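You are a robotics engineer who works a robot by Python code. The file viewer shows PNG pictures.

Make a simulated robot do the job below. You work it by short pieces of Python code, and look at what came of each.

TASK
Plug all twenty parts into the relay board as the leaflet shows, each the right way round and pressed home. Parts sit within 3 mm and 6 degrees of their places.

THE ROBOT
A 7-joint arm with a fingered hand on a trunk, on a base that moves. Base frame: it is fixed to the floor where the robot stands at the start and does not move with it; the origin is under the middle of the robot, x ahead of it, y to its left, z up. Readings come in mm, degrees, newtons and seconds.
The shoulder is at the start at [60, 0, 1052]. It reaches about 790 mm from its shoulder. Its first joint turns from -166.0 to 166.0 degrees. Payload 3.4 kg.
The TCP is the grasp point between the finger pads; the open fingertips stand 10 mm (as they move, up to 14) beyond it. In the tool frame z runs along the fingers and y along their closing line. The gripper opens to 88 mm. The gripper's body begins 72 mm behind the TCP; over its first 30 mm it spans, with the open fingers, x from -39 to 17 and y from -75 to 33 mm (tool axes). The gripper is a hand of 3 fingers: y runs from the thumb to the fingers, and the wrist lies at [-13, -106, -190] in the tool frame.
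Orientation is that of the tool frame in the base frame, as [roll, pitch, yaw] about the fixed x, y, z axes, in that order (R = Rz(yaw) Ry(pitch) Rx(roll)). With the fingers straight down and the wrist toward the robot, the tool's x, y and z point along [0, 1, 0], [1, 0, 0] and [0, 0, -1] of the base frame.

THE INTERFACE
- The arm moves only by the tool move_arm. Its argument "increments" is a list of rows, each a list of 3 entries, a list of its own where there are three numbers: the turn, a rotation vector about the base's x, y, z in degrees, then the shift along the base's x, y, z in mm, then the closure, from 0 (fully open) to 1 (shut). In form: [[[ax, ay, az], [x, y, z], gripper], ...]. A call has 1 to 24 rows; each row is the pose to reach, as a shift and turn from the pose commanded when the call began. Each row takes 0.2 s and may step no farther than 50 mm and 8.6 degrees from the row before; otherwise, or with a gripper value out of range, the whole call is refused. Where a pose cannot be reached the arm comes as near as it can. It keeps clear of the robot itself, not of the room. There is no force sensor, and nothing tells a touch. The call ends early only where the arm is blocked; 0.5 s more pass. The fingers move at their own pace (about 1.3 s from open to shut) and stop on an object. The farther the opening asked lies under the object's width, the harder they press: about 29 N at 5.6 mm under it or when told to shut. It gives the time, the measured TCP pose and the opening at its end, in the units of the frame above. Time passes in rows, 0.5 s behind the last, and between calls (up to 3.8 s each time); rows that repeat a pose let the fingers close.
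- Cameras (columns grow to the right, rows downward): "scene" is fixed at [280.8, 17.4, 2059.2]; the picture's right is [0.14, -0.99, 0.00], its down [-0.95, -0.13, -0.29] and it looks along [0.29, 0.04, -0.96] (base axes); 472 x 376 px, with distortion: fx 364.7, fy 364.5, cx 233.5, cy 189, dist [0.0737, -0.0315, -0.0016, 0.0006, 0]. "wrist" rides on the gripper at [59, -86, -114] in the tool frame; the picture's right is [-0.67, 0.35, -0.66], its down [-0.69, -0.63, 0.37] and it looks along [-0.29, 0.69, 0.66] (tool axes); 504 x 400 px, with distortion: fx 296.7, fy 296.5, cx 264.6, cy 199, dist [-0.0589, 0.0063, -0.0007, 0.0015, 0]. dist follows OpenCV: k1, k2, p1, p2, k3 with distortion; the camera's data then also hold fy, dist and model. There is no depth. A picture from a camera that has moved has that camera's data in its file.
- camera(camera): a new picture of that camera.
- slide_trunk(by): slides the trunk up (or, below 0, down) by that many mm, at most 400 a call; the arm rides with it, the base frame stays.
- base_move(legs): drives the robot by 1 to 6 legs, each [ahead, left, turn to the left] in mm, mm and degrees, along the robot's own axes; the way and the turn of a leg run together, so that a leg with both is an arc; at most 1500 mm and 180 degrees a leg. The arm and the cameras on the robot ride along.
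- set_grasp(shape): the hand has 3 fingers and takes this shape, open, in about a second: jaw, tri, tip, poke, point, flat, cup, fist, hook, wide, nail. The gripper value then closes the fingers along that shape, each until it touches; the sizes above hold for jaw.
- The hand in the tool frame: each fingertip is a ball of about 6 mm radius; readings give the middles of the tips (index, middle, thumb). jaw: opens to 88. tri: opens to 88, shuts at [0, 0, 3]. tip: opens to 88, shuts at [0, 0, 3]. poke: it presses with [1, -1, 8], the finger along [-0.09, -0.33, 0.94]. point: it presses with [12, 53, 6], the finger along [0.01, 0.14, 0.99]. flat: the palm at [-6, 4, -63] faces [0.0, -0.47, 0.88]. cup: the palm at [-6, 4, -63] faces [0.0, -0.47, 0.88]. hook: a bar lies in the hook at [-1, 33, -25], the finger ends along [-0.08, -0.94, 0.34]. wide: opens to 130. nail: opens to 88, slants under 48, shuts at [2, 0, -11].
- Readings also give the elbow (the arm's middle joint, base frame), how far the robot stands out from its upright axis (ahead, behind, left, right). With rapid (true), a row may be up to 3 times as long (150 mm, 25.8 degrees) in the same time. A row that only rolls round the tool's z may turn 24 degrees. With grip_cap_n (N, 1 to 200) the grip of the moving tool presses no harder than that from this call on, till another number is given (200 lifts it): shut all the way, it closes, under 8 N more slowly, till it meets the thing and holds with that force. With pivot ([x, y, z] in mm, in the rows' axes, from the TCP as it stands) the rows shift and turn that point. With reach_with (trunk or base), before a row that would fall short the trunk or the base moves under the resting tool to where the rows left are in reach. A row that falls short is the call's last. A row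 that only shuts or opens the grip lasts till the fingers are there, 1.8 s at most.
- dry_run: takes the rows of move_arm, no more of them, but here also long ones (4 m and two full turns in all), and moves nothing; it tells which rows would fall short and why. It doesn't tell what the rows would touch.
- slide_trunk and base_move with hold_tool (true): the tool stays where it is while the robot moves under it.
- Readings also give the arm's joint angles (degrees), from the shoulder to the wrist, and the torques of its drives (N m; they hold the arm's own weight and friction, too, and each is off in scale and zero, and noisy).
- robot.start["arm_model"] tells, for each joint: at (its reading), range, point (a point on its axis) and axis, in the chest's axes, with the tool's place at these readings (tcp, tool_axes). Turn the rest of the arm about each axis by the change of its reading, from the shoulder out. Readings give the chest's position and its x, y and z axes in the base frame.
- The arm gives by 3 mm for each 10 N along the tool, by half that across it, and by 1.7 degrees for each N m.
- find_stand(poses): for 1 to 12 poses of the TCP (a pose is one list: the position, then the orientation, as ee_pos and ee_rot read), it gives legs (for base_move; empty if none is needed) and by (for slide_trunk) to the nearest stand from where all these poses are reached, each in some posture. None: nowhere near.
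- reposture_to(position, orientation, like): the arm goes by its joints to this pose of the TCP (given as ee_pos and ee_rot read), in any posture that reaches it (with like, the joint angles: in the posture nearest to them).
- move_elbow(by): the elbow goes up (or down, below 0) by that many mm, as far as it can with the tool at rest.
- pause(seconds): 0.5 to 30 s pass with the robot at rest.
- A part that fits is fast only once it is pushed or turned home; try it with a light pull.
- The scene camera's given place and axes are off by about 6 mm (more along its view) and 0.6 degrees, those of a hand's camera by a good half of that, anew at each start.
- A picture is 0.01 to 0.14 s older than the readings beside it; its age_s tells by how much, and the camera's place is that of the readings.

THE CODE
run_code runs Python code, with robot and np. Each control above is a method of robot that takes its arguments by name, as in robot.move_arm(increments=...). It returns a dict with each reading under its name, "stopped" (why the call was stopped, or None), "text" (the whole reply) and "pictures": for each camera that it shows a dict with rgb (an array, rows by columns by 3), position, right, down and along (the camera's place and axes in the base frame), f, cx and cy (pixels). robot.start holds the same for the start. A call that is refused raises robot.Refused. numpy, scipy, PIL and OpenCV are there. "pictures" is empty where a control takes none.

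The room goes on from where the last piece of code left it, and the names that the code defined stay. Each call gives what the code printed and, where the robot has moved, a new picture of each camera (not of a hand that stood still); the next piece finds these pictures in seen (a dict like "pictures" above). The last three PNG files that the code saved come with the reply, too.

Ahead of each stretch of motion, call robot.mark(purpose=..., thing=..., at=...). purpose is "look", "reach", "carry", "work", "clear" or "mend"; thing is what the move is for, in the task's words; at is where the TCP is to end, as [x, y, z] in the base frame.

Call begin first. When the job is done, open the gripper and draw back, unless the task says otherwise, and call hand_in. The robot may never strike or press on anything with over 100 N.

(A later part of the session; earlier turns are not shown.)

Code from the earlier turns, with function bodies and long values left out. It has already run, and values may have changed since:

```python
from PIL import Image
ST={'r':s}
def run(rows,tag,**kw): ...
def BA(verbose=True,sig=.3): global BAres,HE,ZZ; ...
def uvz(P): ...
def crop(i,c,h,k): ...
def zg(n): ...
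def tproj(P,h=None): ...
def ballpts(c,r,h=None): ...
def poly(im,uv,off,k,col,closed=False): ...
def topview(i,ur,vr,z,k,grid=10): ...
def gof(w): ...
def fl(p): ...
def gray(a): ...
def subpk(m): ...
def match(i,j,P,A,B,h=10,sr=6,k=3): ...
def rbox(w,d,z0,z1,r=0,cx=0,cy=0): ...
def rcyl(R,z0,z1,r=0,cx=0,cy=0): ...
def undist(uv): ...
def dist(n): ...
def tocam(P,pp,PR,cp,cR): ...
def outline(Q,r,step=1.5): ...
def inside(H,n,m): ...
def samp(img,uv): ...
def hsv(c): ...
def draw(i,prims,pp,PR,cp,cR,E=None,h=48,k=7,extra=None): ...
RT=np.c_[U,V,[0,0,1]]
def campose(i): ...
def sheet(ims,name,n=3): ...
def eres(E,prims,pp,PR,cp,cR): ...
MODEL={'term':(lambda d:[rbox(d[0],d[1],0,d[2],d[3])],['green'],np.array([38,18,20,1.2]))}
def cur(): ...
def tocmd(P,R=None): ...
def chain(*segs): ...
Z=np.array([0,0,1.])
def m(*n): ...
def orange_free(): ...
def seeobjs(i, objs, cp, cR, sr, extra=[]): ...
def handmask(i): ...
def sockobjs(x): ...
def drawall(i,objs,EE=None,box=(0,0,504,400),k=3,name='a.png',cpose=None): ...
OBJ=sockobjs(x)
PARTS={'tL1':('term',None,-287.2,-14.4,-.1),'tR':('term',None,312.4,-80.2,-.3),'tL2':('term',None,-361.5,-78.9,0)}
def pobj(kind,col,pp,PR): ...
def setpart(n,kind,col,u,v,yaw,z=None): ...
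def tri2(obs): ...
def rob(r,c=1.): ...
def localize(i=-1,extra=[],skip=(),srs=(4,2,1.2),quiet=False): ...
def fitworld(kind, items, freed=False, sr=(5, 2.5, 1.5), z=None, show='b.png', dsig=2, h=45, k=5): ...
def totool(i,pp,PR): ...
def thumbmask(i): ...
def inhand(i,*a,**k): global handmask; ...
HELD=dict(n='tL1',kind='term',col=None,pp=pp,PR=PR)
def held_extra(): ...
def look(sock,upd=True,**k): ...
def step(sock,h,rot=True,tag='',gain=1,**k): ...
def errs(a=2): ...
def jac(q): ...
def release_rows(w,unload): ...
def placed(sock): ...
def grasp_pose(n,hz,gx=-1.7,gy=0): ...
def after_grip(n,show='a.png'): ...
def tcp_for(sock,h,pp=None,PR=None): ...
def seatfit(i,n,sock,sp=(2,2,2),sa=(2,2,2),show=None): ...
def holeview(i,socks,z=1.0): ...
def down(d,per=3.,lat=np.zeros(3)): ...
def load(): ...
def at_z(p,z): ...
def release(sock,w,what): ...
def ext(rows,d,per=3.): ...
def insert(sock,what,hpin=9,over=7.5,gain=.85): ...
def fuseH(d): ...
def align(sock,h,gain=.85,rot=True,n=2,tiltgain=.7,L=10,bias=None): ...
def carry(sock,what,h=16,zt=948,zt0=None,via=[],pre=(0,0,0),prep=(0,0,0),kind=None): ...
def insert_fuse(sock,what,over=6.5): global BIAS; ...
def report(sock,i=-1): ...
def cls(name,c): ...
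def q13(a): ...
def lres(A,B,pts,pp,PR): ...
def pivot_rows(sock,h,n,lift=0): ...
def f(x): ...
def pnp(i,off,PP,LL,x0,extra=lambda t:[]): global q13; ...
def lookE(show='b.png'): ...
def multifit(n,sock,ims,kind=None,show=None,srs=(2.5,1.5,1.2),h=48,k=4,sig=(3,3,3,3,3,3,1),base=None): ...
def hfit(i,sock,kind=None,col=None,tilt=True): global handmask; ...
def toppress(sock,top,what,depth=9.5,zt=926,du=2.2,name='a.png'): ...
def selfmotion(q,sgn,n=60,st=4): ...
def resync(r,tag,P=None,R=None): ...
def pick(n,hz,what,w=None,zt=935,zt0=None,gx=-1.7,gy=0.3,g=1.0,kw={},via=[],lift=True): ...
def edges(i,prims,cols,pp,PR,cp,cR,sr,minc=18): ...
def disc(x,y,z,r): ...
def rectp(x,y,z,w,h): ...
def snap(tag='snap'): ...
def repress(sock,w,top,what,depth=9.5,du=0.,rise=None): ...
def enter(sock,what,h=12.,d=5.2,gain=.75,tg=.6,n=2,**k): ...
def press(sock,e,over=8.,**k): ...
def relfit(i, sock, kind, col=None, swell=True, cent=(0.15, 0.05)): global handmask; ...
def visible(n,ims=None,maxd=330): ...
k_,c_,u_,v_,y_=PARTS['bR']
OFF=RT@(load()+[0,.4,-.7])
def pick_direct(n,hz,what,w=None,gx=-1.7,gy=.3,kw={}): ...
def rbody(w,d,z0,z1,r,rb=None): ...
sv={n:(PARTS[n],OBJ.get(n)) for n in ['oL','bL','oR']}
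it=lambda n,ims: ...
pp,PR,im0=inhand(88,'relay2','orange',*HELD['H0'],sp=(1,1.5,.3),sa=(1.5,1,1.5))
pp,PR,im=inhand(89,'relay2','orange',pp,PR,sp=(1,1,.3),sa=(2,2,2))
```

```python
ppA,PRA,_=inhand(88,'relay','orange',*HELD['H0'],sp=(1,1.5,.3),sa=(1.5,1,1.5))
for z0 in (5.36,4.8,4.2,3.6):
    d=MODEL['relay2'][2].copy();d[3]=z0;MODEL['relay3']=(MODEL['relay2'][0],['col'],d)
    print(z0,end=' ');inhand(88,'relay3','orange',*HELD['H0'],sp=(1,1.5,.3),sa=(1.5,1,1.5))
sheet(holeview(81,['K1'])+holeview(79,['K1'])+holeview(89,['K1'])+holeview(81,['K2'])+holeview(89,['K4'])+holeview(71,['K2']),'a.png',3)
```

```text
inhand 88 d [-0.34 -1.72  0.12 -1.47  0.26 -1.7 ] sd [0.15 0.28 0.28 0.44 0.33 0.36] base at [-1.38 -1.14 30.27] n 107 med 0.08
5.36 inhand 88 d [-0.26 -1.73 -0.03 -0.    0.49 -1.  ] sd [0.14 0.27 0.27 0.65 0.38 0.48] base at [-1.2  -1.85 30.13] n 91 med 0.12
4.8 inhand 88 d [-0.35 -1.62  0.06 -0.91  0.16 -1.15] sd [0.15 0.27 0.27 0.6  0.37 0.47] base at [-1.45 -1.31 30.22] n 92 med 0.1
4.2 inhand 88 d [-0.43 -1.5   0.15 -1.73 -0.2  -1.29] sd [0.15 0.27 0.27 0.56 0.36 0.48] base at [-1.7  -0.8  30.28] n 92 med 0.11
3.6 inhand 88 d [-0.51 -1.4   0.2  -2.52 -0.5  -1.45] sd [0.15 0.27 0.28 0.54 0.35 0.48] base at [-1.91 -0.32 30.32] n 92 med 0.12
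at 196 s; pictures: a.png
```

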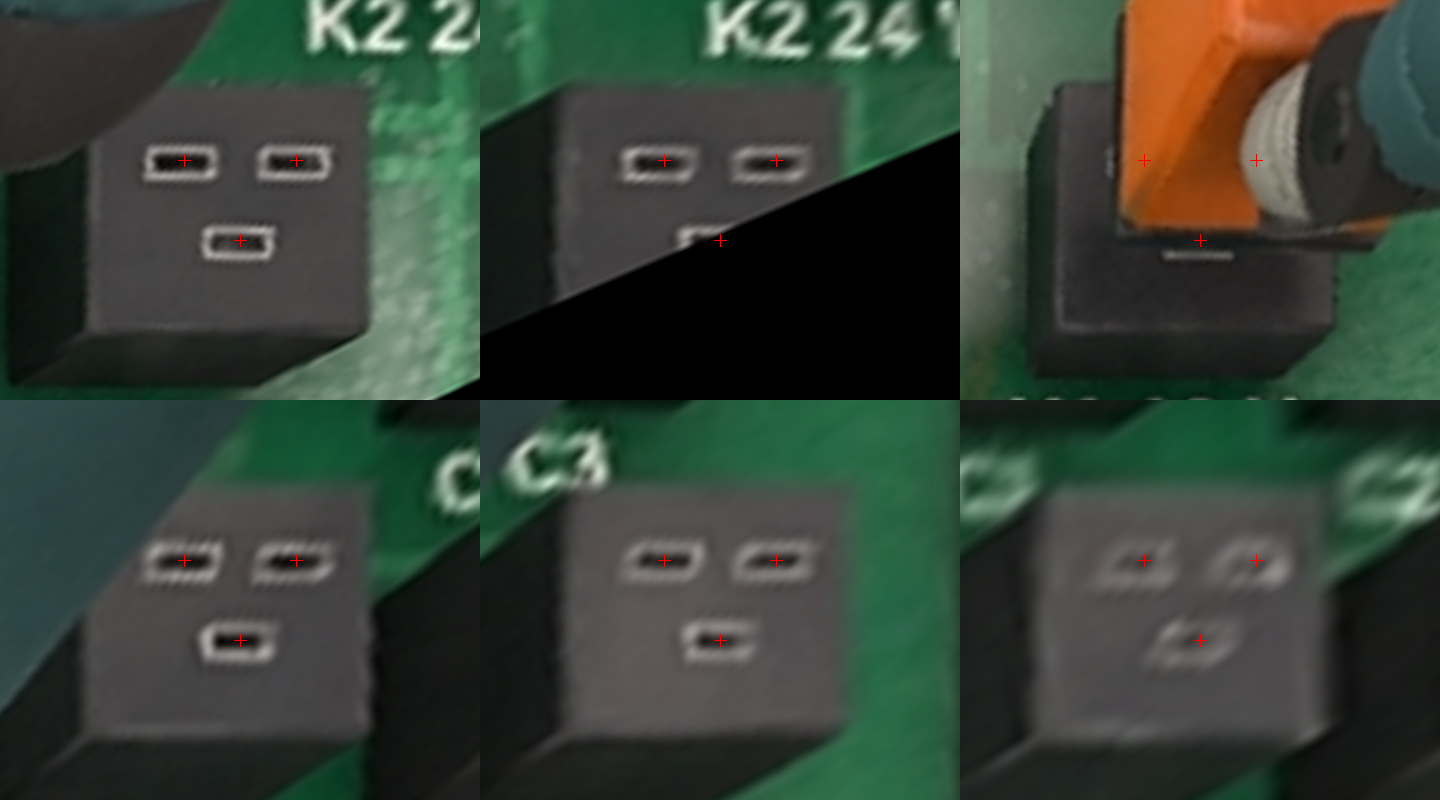

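```python
d=MODEL['relay2'][2].copy();d[3]=4.7;MODEL['relay2']=(MODEL['relay2'][0],['col'],d)
pp,PR,_=inhand(88,'relay2','orange',*HELD['H0'],sp=(1,1.5,.3),sa=(1.5,1,1.5));HELD.update(pp=pp,PR=PR,kind='relay2')
BIAS=np.array([.1,.2,0]);e,a=look('K1',sp=(1,1,.3),sa=(1.5,2,2));e,a=look('K1',sp=(1,1,.2),sa=(1.5,2,2))
e,a=enter('K1','orange relay K1',h=12.3,d=5.2)
```

```text
inhand 88 d [-0.37 -1.59  0.08 -1.04  0.11 -1.19] sd [0.15 0.27 0.27 0.59 0.37 0.47] base at [-1.49 -1.22 30.23] n 92 med 0.11
inhand 89 d [ 0.8  -0.14 -0.   -0.05 -2.09  1.85] sd [0.15 0.26 0.27 0.57 0.41 0.47] base at [-1.64 -1.4  30.16] n 94 med 0.13
loc 89 d [-0.68  1.53  0.49 -0.11 -0.12  0.06] uvz [ 10.71   0.97 924.13] rot [-0.39 -0.01 -0.29] F1:29/0.18 F4:85/0.16 F5:11/0.10 J2:45/0.36 J3:104/0.57 K1:60/0.45 K3:19/0.12 K4:78/0.17 U1:54/0.21 U2:140/0.47 X1:121/0.15 X2:169/0.11 X3:146/0.19 oR:15/0.28 tR:33/0.18 gL1:15/0.21 yL:28/0.18 dL:49/0.34 dR:108/0.40
  part-socket K1 [-0.3  -0.28 14.82] tip [ 0.04 -0.16] tilt/yaw [ 0.68 -1.92 -1.41]
   h if centred 14.25
inhand 89 d [ 0.07 -0.02 -0.01  0.   -0.26  0.28] sd [0.14 0.19 0.19 0.51 0.42 0.46] base at [-1.69 -1.44 30.13] n 94 med 0.13
loc 89 d [-0.68  1.53  0.49 -0.11 -0.12  0.06] uvz [ 10.71   0.97 924.13] rot [-0.39 -0.01 -0.29] F1:29/0.18 F4:85/0.16 F5:11/0.10 J2:45/0.36 J3:104/0.57 K1:60/0.45 K3:19/0.12 K4:78/0.17 U1:54/0.21 U2:140/0.47 X1:121/0.15 X2:169/0.11 X3:146/0.19 oR:15/0.28 tR:33/0.18 gL1:15/0.21 yL:28/0.18 dL:49/0.34 dR:108/0.40
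  part-socket K1 [-0.25 -0.31 14.85] tip [ 0.13 -0.2 ] tilt/yaw [ 0.67 -2.19 -1.68]
   h if centred 14.27
90 K1 enter t 197.1 pos [600.1, 30.0, 920.2] rot [-179.2, -1.1, 80.3] open 19.9 q [93.6, 21.8, 88.5, 134.6, -59.5, 15.3, 41.3] stopped None
   rows 4 meas-cmd [-0.53 -2.03  2.27] cam-cmd [-0.11 -0.63  0.28] rot [-0.17 -0.26 -0.23] tq [-0.17, -2.33, 1.61, -4.07, -0.06, -0.28, 0.0]
inhand 90 d [ 0.03 -0.04 -0.09  0.1   0.26 -0.02] sd [0.18 0.37 0.4  0.7  0.42 0.45] base at [-1.53 -1.52 30.05] n 96 med 0.12
loc 90 d [-0.48  1.29 -0.17 -0.12 -0.06  0.07] uvz [ 11.84   2.07 919.03] rot [-0.75  0.96  1.28] C3:10/0.17 F1:27/0.35 F4:77/0.17 F5:11/0.06 J2:44/0.21 J3:139/0.87 K1:48/0.54 K3:30/0.12 K4:93/0.18 U1:58/0.15 U2:141/0.45 X1:119/0.19 X2:171/0.13 X3:141/0.19 tR:39/0.11 yL:28/0.22 dL:55/0.31 dR:107/0.34
  part-socket K1 [0.25 0.55 9.82] tip [0.42 0.59] tilt/yaw [ 0.23 -0.95 -0.09]
   h if centred 10.69
[ 0.19 -0.78  1.1 ] [[5.3, 14.9, 3.7], [-8.9, 16.3, 1.8], [2.3, -18.4, 1.5]]
at 197 s; pictures: scene, wrist, a.png
```

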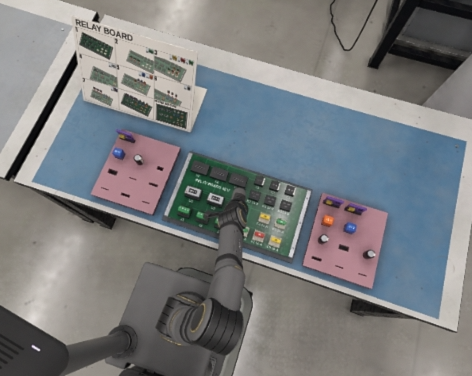

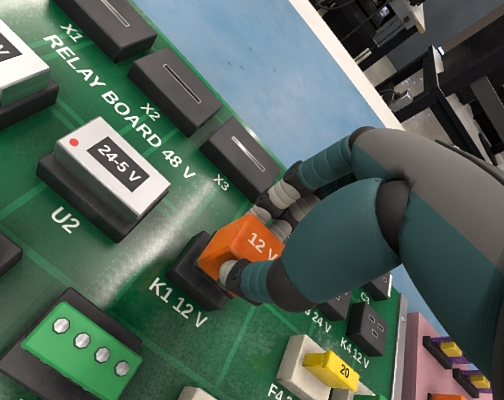

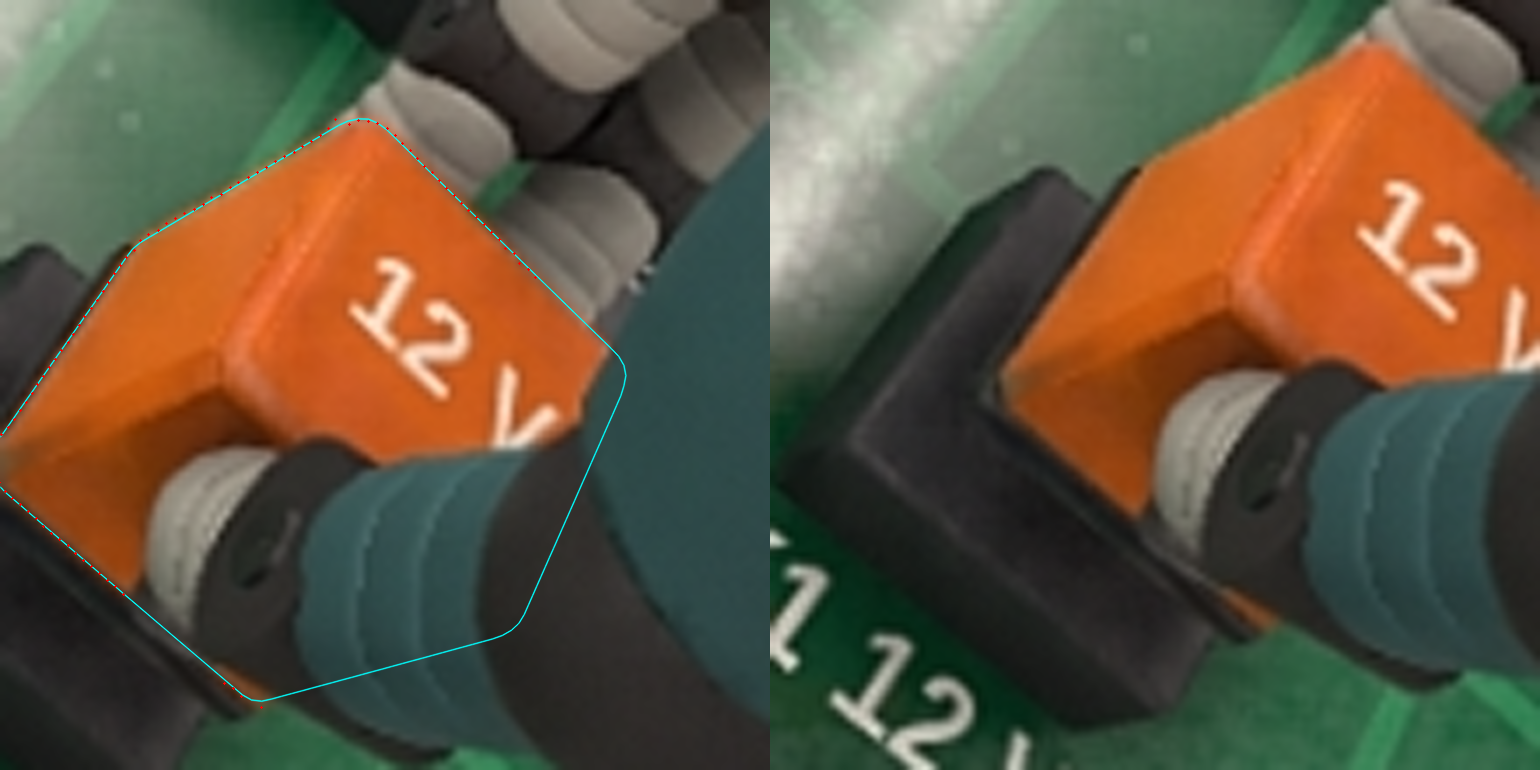

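```python
ST['z0']=load()[2]
r=run(down(3.6,1.8,RT@[-.25,-.3,0]),'K1 enter2');e,a=look('K1',sp=(1,1,.5),sa=(1.5,2,2));print(load(),r['fingertips'])
```

```text
91 K1 enter2 t 197.9 pos [601.2, 31.5, 918.0] rot [-179.2, -1.1, 80.2] open 20.1 q [91.7, 21.2, 86.6, 134.5, -59.7, 14.5, 41.9] stopped None
   rows 2 meas-cmd [ 0.82 -0.83  3.67] cam-cmd [-0.39 -0.63  0.8 ] rot [-0.17 -0.26 -0.33] tq [-0.13, -2.51, 1.03, -3.26, -0.08, -0.03, -0.02]
inhand 91 d [-0.47 -0.2  -0.24  0.8  -0.84  0.12] sd [0.18 0.36 0.39 0.69 0.41 0.45] base at [-2.4  -2.11 29.76] n 97 med 0.13
loc 91 d [ 0.29  1.24  0.   -0.12 -0.08  0.12] uvz [ 10.8    2.94 916.56] rot [-0.75  0.97  1.26] C3:12/0.26 F1:17/0.35 F4:70/0.18 F5:10/0.12 J2:43/0.18 J3:111/0.29 K1:41/0.49 K3:20/0.10 K4:94/0.14 U1:59/0.17 U2:140/0.49 X1:116/0.25 X2:179/0.20 X3:131/0.19 tR:32/0.15 yL:28/0.24 dL:56/0.23 dR:109/0.33
  part-socket K1 [0.09 0.86 7.64] tip [0.4  0.76] tilt/yaw [-0.56 -1.8  -0.2 ]
   h if centred 8.74
[-0.6   0.4   2.24] [[5.3, 14.9, 3.7], [-9.8, 14.9, 3.4], [1.6, -18.6, 2.1]]
at 198 s; pictures: scene, wrist, a.png
```

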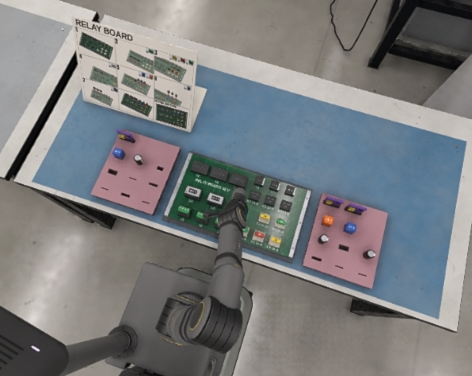

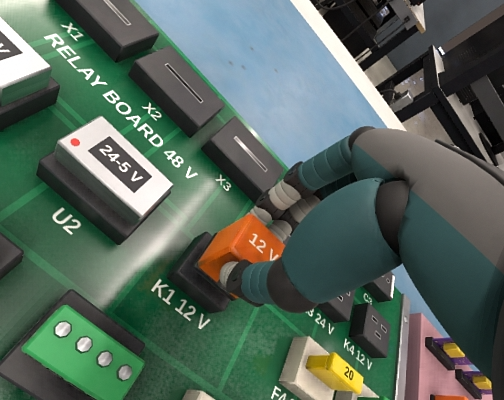

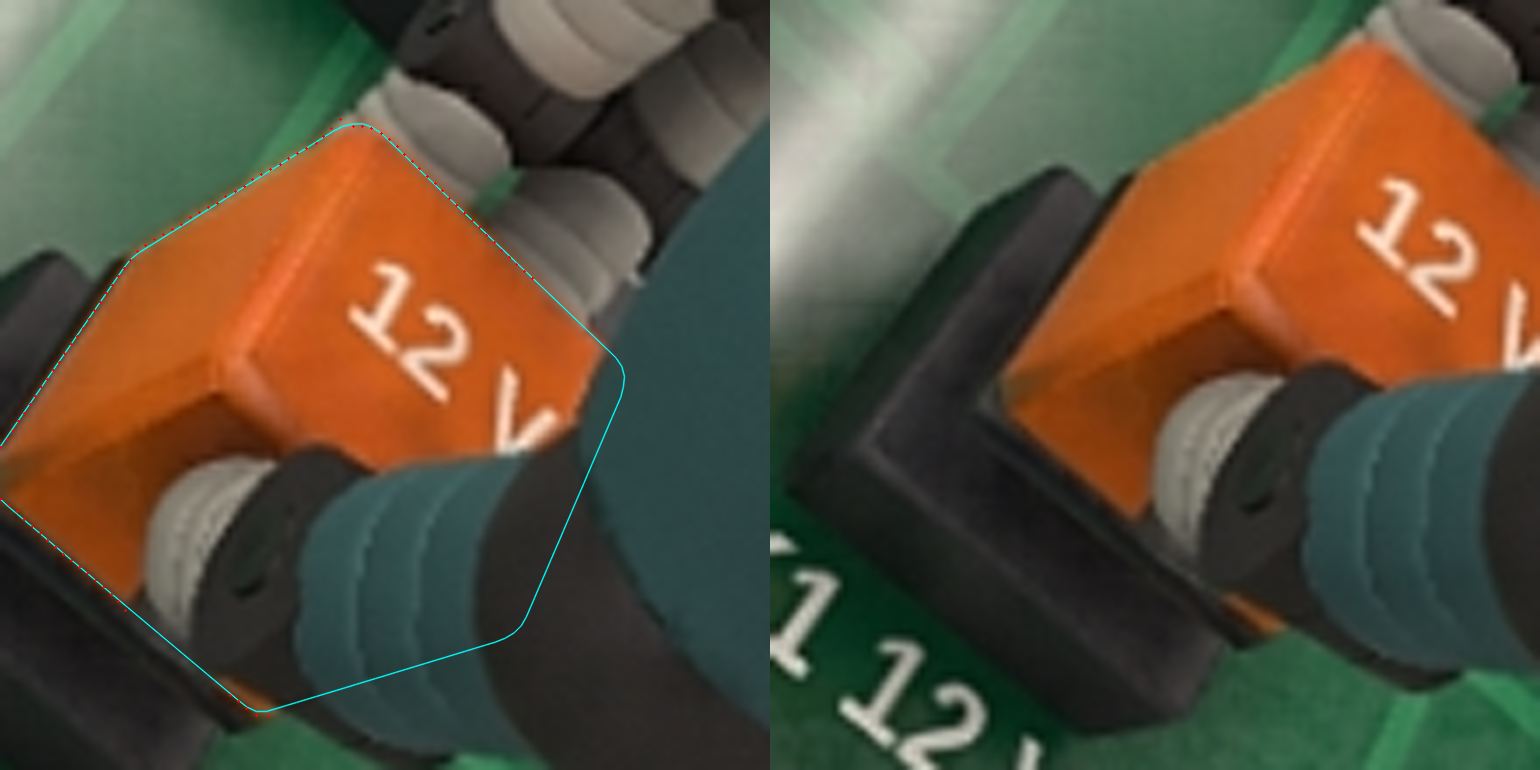

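```python
r=run(down(4,2,RT@[.7,-.8,0]),'K1 push');e,a=look('K1',sp=(1,1,.7),sa=(1.5,2,2));print(load(),r['fingertips'])
```

```text
92 K1 push t 198.7 pos [599.8, 31.0, 914.4] rot [-179.3, -1.1, 80.4] open 20.0 q [90.8, 20.5, 85.3, 134.8, -60.0, 13.5, 42.4] stopped None
   rows 2 meas-cmd [ 0.33 -0.79  4.07] cam-cmd [1.86 0.16 3.55] rot [-0.19 -0.36 -0.13] tq [0.02, -2.57, 0.14, -1.01, -0.14, 0.49, -0.06]
inhand 92 d [ 0.02  0.22 -0.34 -0.24  0.12 -0.21] sd [0.2  0.42 0.47 0.78 0.43 0.5 ] base at [-2.33 -1.77 29.43] n 91 med 0.11
loc 92 d [-0.2   1.3   0.19 -0.18  0.02  0.05] uvz [ 10.96   2.44 914.33] rot [-0.65  0.96  1.28] C3:12/0.24 F1:16/0.35 F4:57/0.14 F5:10/0.11 J2:47/0.20 J3:109/0.83 K1:47/0.42 K3:16/0.12 K4:93/0.15 U1:56/0.14 U2:145/0.46 X1:109/0.22 X2:173/0.24 X3:117/0.19 tR:35/0.12 yL:28/0.25 dL:60/0.20 dR:111/0.33
  part-socket K1 [0.18 0.74 5.72] tip [0.47 0.7 ] tilt/yaw [-0.22 -1.68  0.02]
   h if centred 6.73
[-1.14  0.69  4.  ] [[5.3, 14.9, 3.7], [-9.8, 14.9, 3.4], [1.6, -18.6, 2.1]]
at 199 s; pictures: scene, wrist, a.png
```

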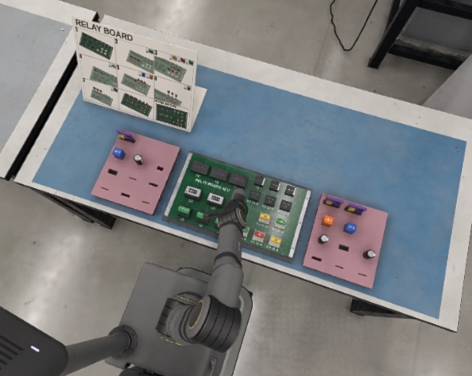

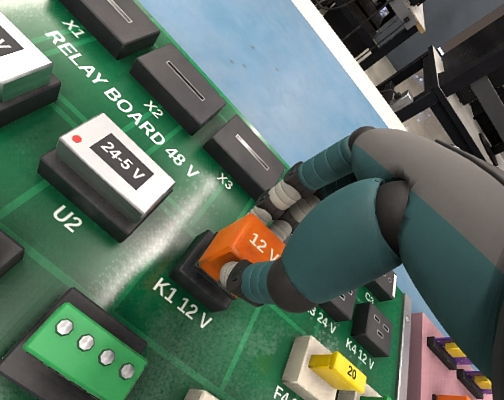

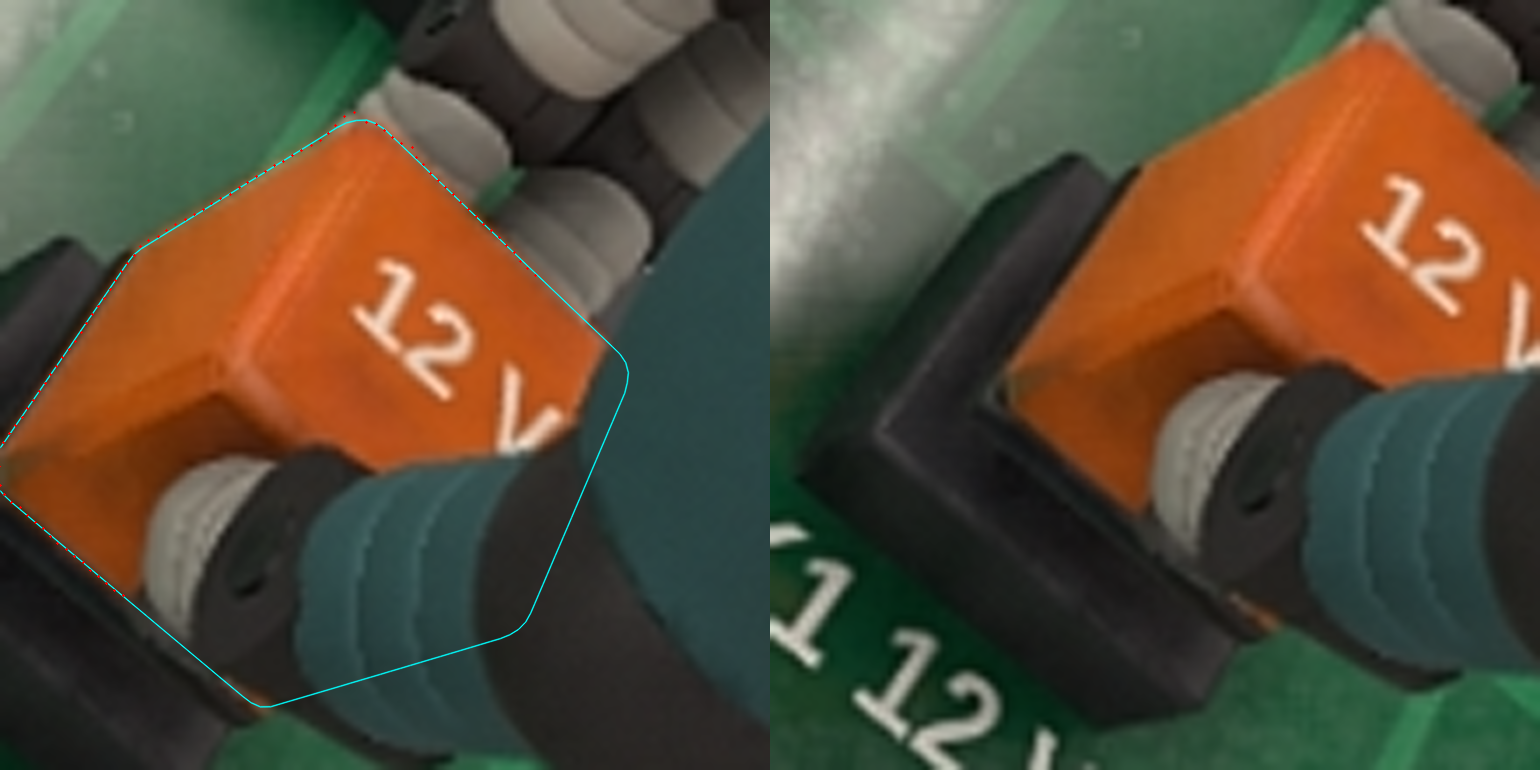

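```python
r=run(down(6.2+9.-2.9,3.2,RT@[.6,-.2,0]),'K1 press',grip_cap_n=22);e,a=look('K1',sp=(1,1,2),sa=(1.5,2,2),srs=(6,3,2,1.2));print(load(),r['fingertips']);hfit(-1,'K1');relfit(-1,'K1','relay2','orange')
```

```text
93 K1 press t 200.0 pos [601.5, 31.8, 905.2] rot [-179.2, -1.4, 80.6] open 21.1 q [85.0, 19.5, 78.8, 134.7, -61.7, 10.9, 44.3] stopped None
   rows 4 meas-cmd [2.34 0.56 7.17] cam-cmd [ 2.22 -0.34  5.96] rot [ 0.13 -0.31  0.07] tq [1.02, -1.28, -1.39, 2.27, 0.0, 1.75, -0.24]
inhand 93 d [-0.76 -0.97 -3.24 -0.32  0.34  0.47] sd [0.24 0.52 0.58 0.94 0.42 0.52] base at [-2.91 -2.62 26.22] n 89 med 0.14
loc 93 d [-0.36  1.67  0.65 -0.11 -0.21  0.03] uvz [ 10.59   3.1  905.24] rot [-0.55  1.29  1.48] C3:14/0.20 F1:14/0.23 F4:38/0.21 F5:9/0.12 J2:51/0.32 J3:93/0.34 K1:38/0.49 K3:21/0.10 K4:90/0.17 U1:50/0.16 U2:153/0.43 X1:86/0.15 X2:171/0.12 X3:135/0.13 tR:35/0.15 yL:32/0.23 dL:59/0.30 dR:117/0.39
  part-socket K1 [ 0.32  0.67 -0.17] tip [0.49 0.7 ] tilt/yaw [ 0.17 -1.   -0.25]
   h if centred 0.80
[-2.11  1.56  7.21] [[4.0, 12.4, 1.1], [-9.7, 14.7, 2.3], [1.2, -19.3, 1.9]]
   hfit 93 K1 h 0.65 tilt -0.8 u 0.00 90
relfit 93 K1 h 0.85 shift [-0.18  0.11 -0.32] du 0.11 tilt -0.5 swell 0.09 -0.08 88 35
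at 200 s; pictures: scene, wrist, a.png
```

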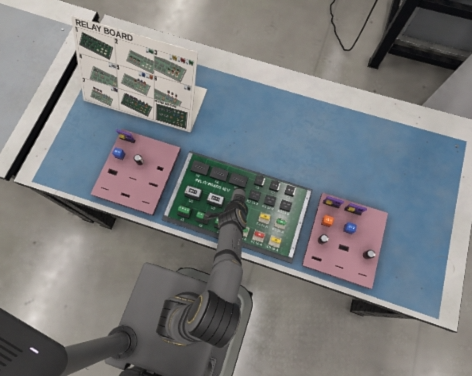

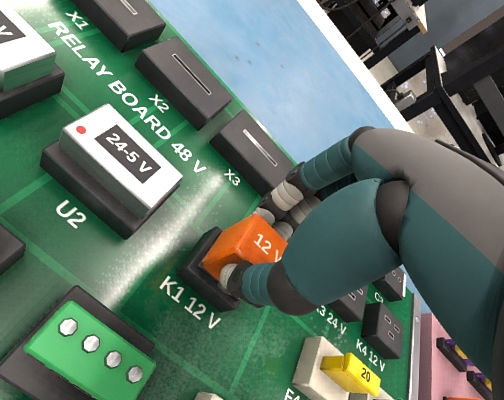

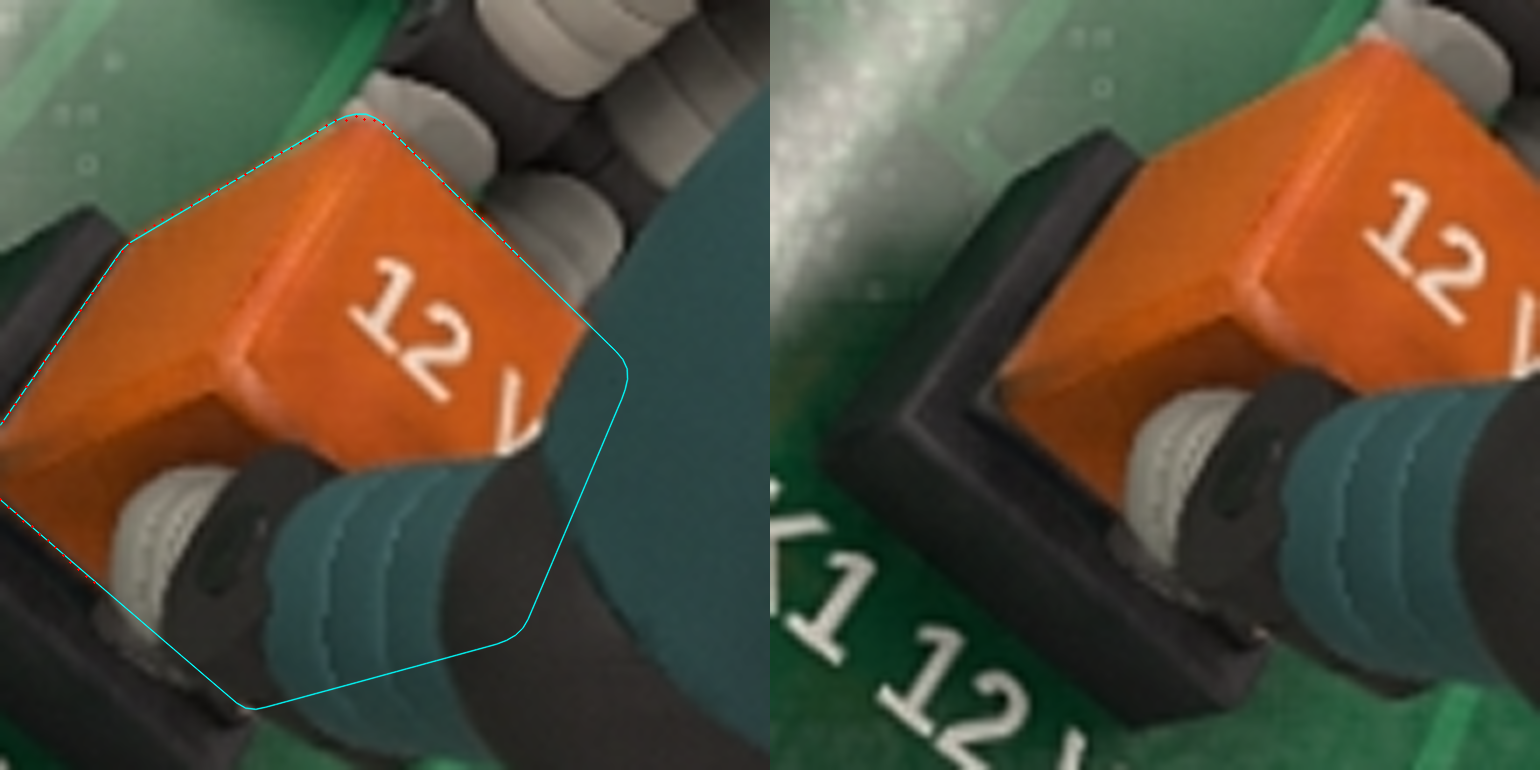

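```python
r=run(down(3.5,3.5),'K1 press2');e,a=look('K1',sp=(1,1,2),sa=(1.5,2,2),srs=(6,3,2,1.2));print(load(),r['fingertips']);hfit(-1,'K1');relfit(-1,'K1','relay2','orange');relfit(-1,'K1','relay','orange');relfit(-2,'K1','relay','orange')
```

```text
94 K1 press2 t 200.7 pos [600.7, 32.0, 902.5] rot [-179.3, -1.5, 80.5] open 21.4 q [83.3, 19.0, 76.7, 134.7, -62.3, 10.0, 45.2] stopped None
   rows 1 meas-cmd [1.54 0.76 7.97] cam-cmd [0.99 0.1  8.94] rot [ 0.21 -0.43 -0.03] tq [0.42, -1.71, -2.09, 3.16, -0.16, 1.86, -0.21]
inhand 94 d [ 0.22 -0.41 -2.9  -0.24  0.01 -0.18] sd [0.23 0.49 0.58 0.96 0.45 0.52] base at [-2.7  -2.92 23.33] n 85 med 0.13
loc 94 d [ 0.86  1.18 -0.47 -0.11 -0.13  0.08] uvz [ 10.72   3.33 902.52] rot [-0.52  1.36  1.45] C3:11/0.24 F1:13/0.47 F4:62/0.15 F5:9/0.13 J2:48/0.28 J3:106/0.41 K1:42/0.46 K3:16/0.13 K4:98/0.17 U1:63/0.14 U2:152/0.45 X1:90/0.14 X2:187/0.11 X3:125/0.14 tR:33/0.16 yL:34/0.25 dL:56/0.36 dR:121/0.39
  part-socket K1 [ 0.28  0.63 -0.  ] tip [0.44 0.7 ] tilt/yaw [ 0.45 -0.91 -0.11]
   h if centred 0.87
[-1.98  1.79  7.99] [[4.0, 12.4, 1.1], [-8.3, 14.5, 1.5], [1.2, -19.3, 1.9]]
   hfit 94 K1 h 0.59 tilt -0.7 u 0.02 84
relfit 94 K1 h 0.99 shift [-0.17  0.01 -0.4 ] du 0.11 tilt -0.5 swell 0.10 -0.09 86 39
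relfit 94 K1 h 0.61 shift [-0.31 -0.15 -0.09] du 0.03 tilt -0.2 swell 0.05 -0.01 56 40
relfit 93 K1 h 0.66 shift [-0.32 -0.14 -0.11] du 0.09 tilt -0.4 swell 0.01 -0.00 73 36
at 201 s; pictures: scene, wrist, a.png
```

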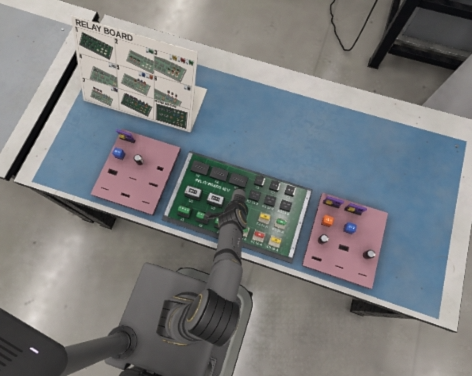

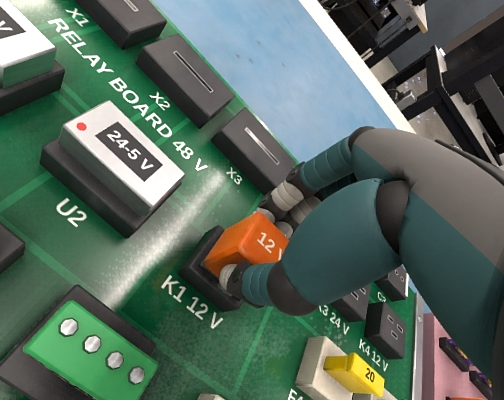

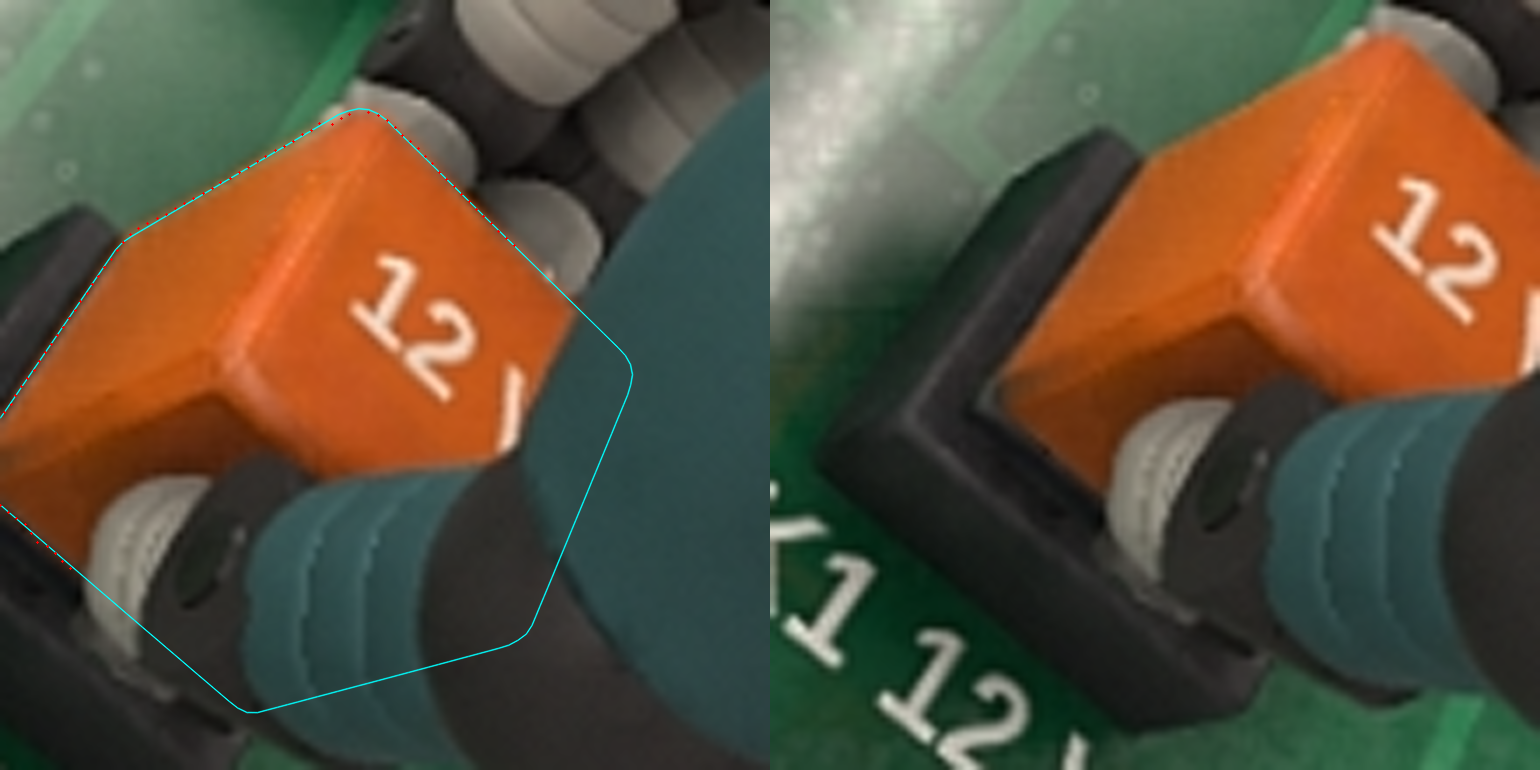

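```python
HELD['kind']='relay';release('K1',42,'orange relay K1')
OFF=RT@[.2,1.6,-.8]
pick('bL',29.,'blue relay K2',w=42,zt=940,zt0=942,kw=dict(grip_cap_n=14));print(load())
```

```text
95 release K1 t 202.3 pos [599.3, 29.8, 903.8] rot [-178.8, -1.4, 80.4] open 41.4 q [86.0, 19.5, 79.4, 135.1, -61.3, 11.0, 43.8] stopped None
   rows 3 meas-cmd [ 0.14 -1.44  0.58] cam-cmd [ 0.8   0.48 -0.62] rot [ 0.19  0.08 -0.12] tq [0.0, -2.76, 1.77, -3.88, -0.01, -0.32, 0.03]
96 grip bL t 207.6 pos [732.5, 465.4, 888.9] rot [180.0, -0.1, 79.4] open 20.6 q [-26.5, 60.5, 47.0, 65.0, -82.1, 63.3, 87.3] stopped None
   rows 17 meas-cmd [ 2.58 -0.68 -0.8 ] cam-cmd [ 0.79 -0.4  -0.8 ] rot [ 0.1  -0.02  0.12] tq [-0.19, -12.22, 3.47, -3.41, -0.16, -0.02, 0.01]
[[5.1, 16.5, 2.5], [-8.1, 17.0, 2.5], [-0.1, -17.3, 2.3]]
loc 96 d [ 1.05  0.43 -0.86  0.03 -0.    0.03] uvz [-439.26   52.    888.04] rot [0.06 0.13 0.32] cL:106/0.31
H0 [-2.36 -0.84 28.13]
inhand 96 d [ 0.08 -1.28  0.3  -2.01 -0.28 -0.51] sd [0.14 0.26 0.27 0.42 0.31 0.34] base at [-2.4  -1.22 28.43] n 108 med 0.08
[-0.4   2.71 -1.66]
at 208 s; pictures: scene, wrist, c.png
```

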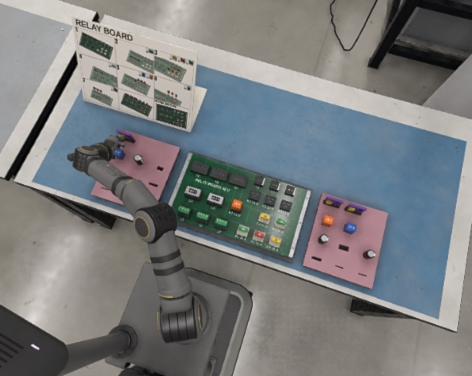

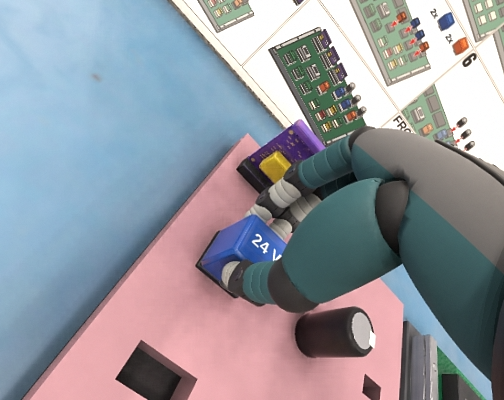

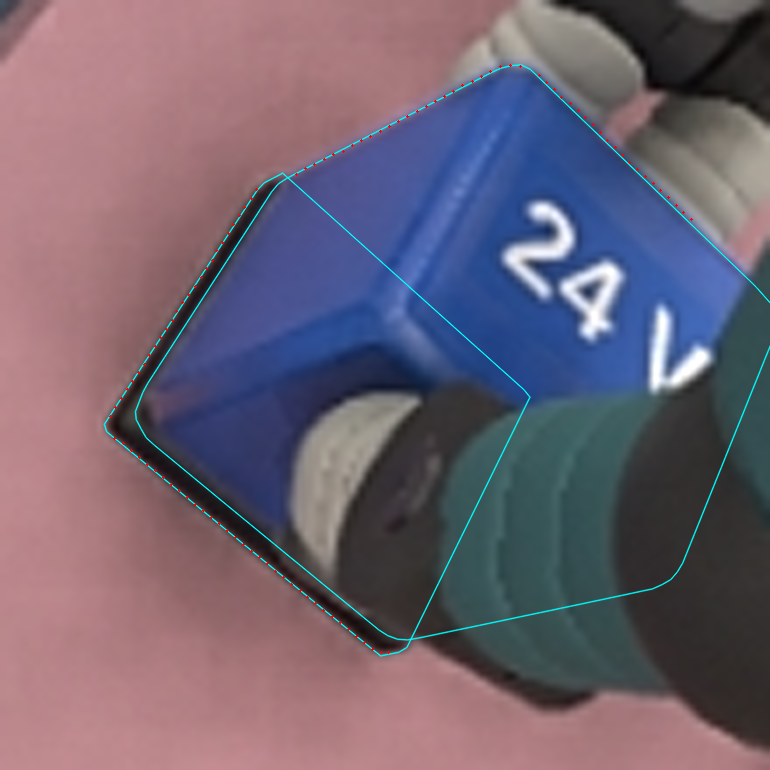

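```python
for z0 in (5.4,4.7,4.):
    d=MODEL['relay2'][2].copy();d[3]=z0;MODEL['relay3']=(MODEL['relay2'][0],['col'],d)
    print(z0,end=' ');inhand(96,'relay3','blue',*HELD['H0'],sp=(1,1.5,.3),sa=(1.5,1,1.5))
HELD['kind']='relay2';BIAS=np.array([.15,.55,0])
e,a=carry('K2','blue relay K2',h=15.5,zt=954,zt0=954,pre=(-1.3,-1,0));print(load(),ST['r']['fingertips'])
```

```text
5.4 inhand 96 d [ 0.17 -1.49  0.03 -0.24 -0.04 -0.54] sd [0.16 0.27 0.28 0.76 0.4  0.78] base at [-2.21 -2.21 28.16] n 62 med 0.08
4.7 inhand 96 d [ 0.12 -1.4   0.1  -1.25 -0.45 -0.42] sd [0.16 0.27 0.28 0.75 0.38 0.72] base at [-2.44 -1.68 28.22] n 64 med 0.08
4.0 inhand 96 d [ 0.09 -1.29  0.17 -2.17 -0.93 -0.19] sd [0.16 0.27 0.28 0.67 0.36 0.78] base at [-2.68 -1.18 28.27] n 64 med 0.1
97 hover K2 t 211.4 pos [649.0, -23.7, 924.2] rot [-178.9, -1.3, 79.1] open 20.6 q [77.5, 33.4, 71.9, 118.5, -59.1, 22.9, 32.0] stopped None
   rows 17 meas-cmd [-0.32 -2.12  0.95] cam-cmd [-0.06 -1.56 -1.42] rot [ 0.14 -0.17 -0.05] tq [-0.25, -5.88, 3.11, -3.71, -0.11, -0.46, 0.05]
inhand 97 d [ 0.71 -0.11 -0.02 -1.05  0.77  0.73] sd [0.16 0.31 0.35 0.65 0.4  0.51] base at [-1.64 -1.23 28.42] n 87 med 0.15
loc 97 d [ 0.07  0.73  0.13  0.1  -0.16  0.17] uvz [ 56.4   60.73 923.14] rot [-0.92  1.39  0.16] C1:47/0.18 C3:27/0.17 F4:20/0.14 K1:56/0.24 K2:60/0.17 K3:85/0.20 K4:105/0.24 U2:24/0.58 X1:13/1.34 X2:183/0.23 X3:197/0.27 oL:110/0.29
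  part-socket K2 [-0.33  1.43 15.56] tip [-0.51  1.67] tilt/yaw [ 1.35  1.02 -0.6 ]
   h if centred 17.10
[ 1.12  0.09 -0.11] [[5.4, 15.0, 2.7], [-8.9, 15.5, 3.3], [0.8, -17.2, 2.5]]
at 211 s; pictures: scene, wrist, a.png
```

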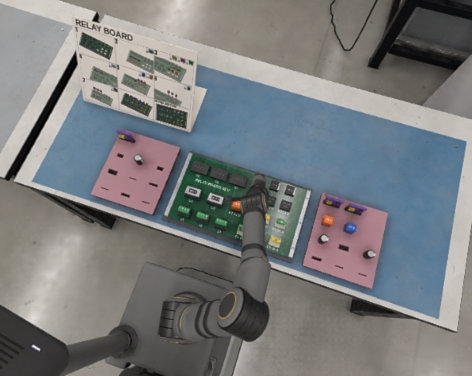

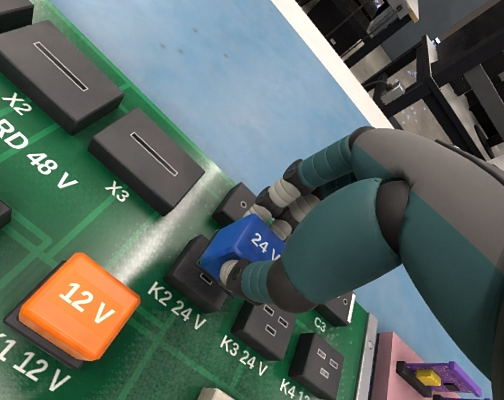

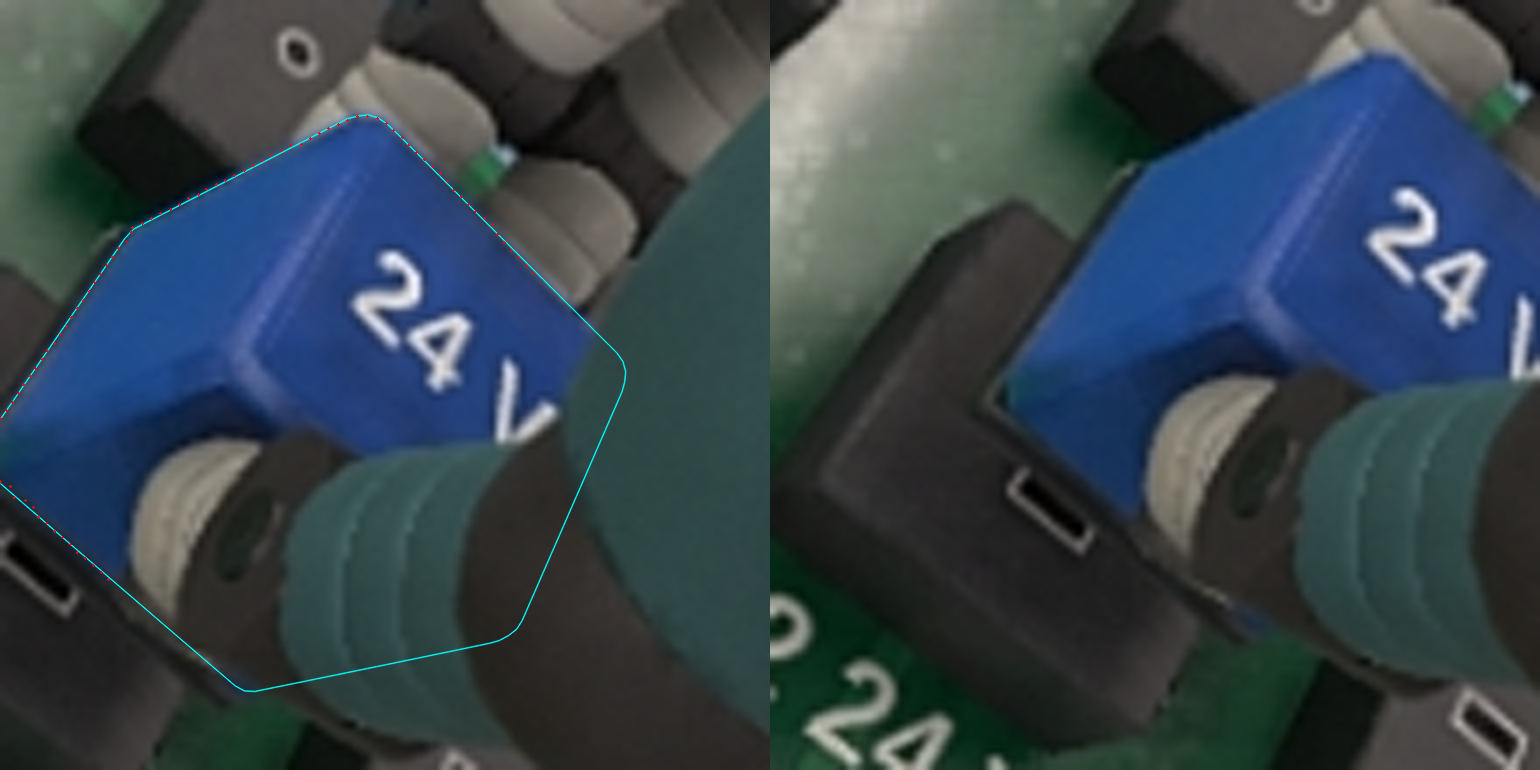

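```python
hfit(97,'K1','relay','orange');relfit(97,'K1','relay','orange')
BIAS=np.array([.15,.3,0]);e,a=enter('K2','blue relay K2',h=12.3,d=5.6,gain=.8)
```

```text
hfit 97 K1 h 0.57 tilt 0.5 u 0.05 136
relfit 97 K1 h 0.06 shift [-0.14  0.17 -0.56] du -0.04 tilt 0.6 swell 0.07 -0.10 163 107
98 K2 enter t 212.8 pos [649.2, -21.1, 917.2] rot [-178.1, -0.5, 79.7] open 20.6 q [75.1, 33.5, 69.8, 118.2, -60.2, 23.0, 32.6] stopped None
   rows 5 meas-cmd [0.45 0.47 2.84] cam-cmd [-0.43 -0.39  0.32] rot [-0.04 -0.15 -0.04] tq [-0.17, -5.1, 2.17, -3.06, -0.11, -0.19, 0.04]
inhand 98 d [-0.22 -0.25 -0.22  0.91 -2.12  0.39] sd [0.18 0.36 0.41 0.72 0.41 0.53] base at [-2.79 -1.89 28.1 ] n 86 med 0.16
loc 98 d [ 0.53  0.38  0.42  0.05 -0.24  0.07] uvz [ 54.87  60.53 916.36] rot [-1.69  0.58  0.65] C1:43/0.21 C3:25/0.13 F4:27/0.14 K1:65/0.25 K2:49/0.16 K3:76/0.13 K4:101/0.24 U2:32/0.29 X2:201/0.25 X3:208/0.26 oL:109/0.34
  part-socket K2 [-0.28  0.22  9.14] tip [0.06 0.17] tilt/yaw [-0.29 -1.93 -0.4 ]
   h if centred 9.17
[-0.5   0.45  2.  ] [[5.4, 15.0, 2.7], [-9.5, 15.4, 3.3], [0.4, -17.6, 2.0]]
at 213 s; pictures: scene, wrist, a.png
```

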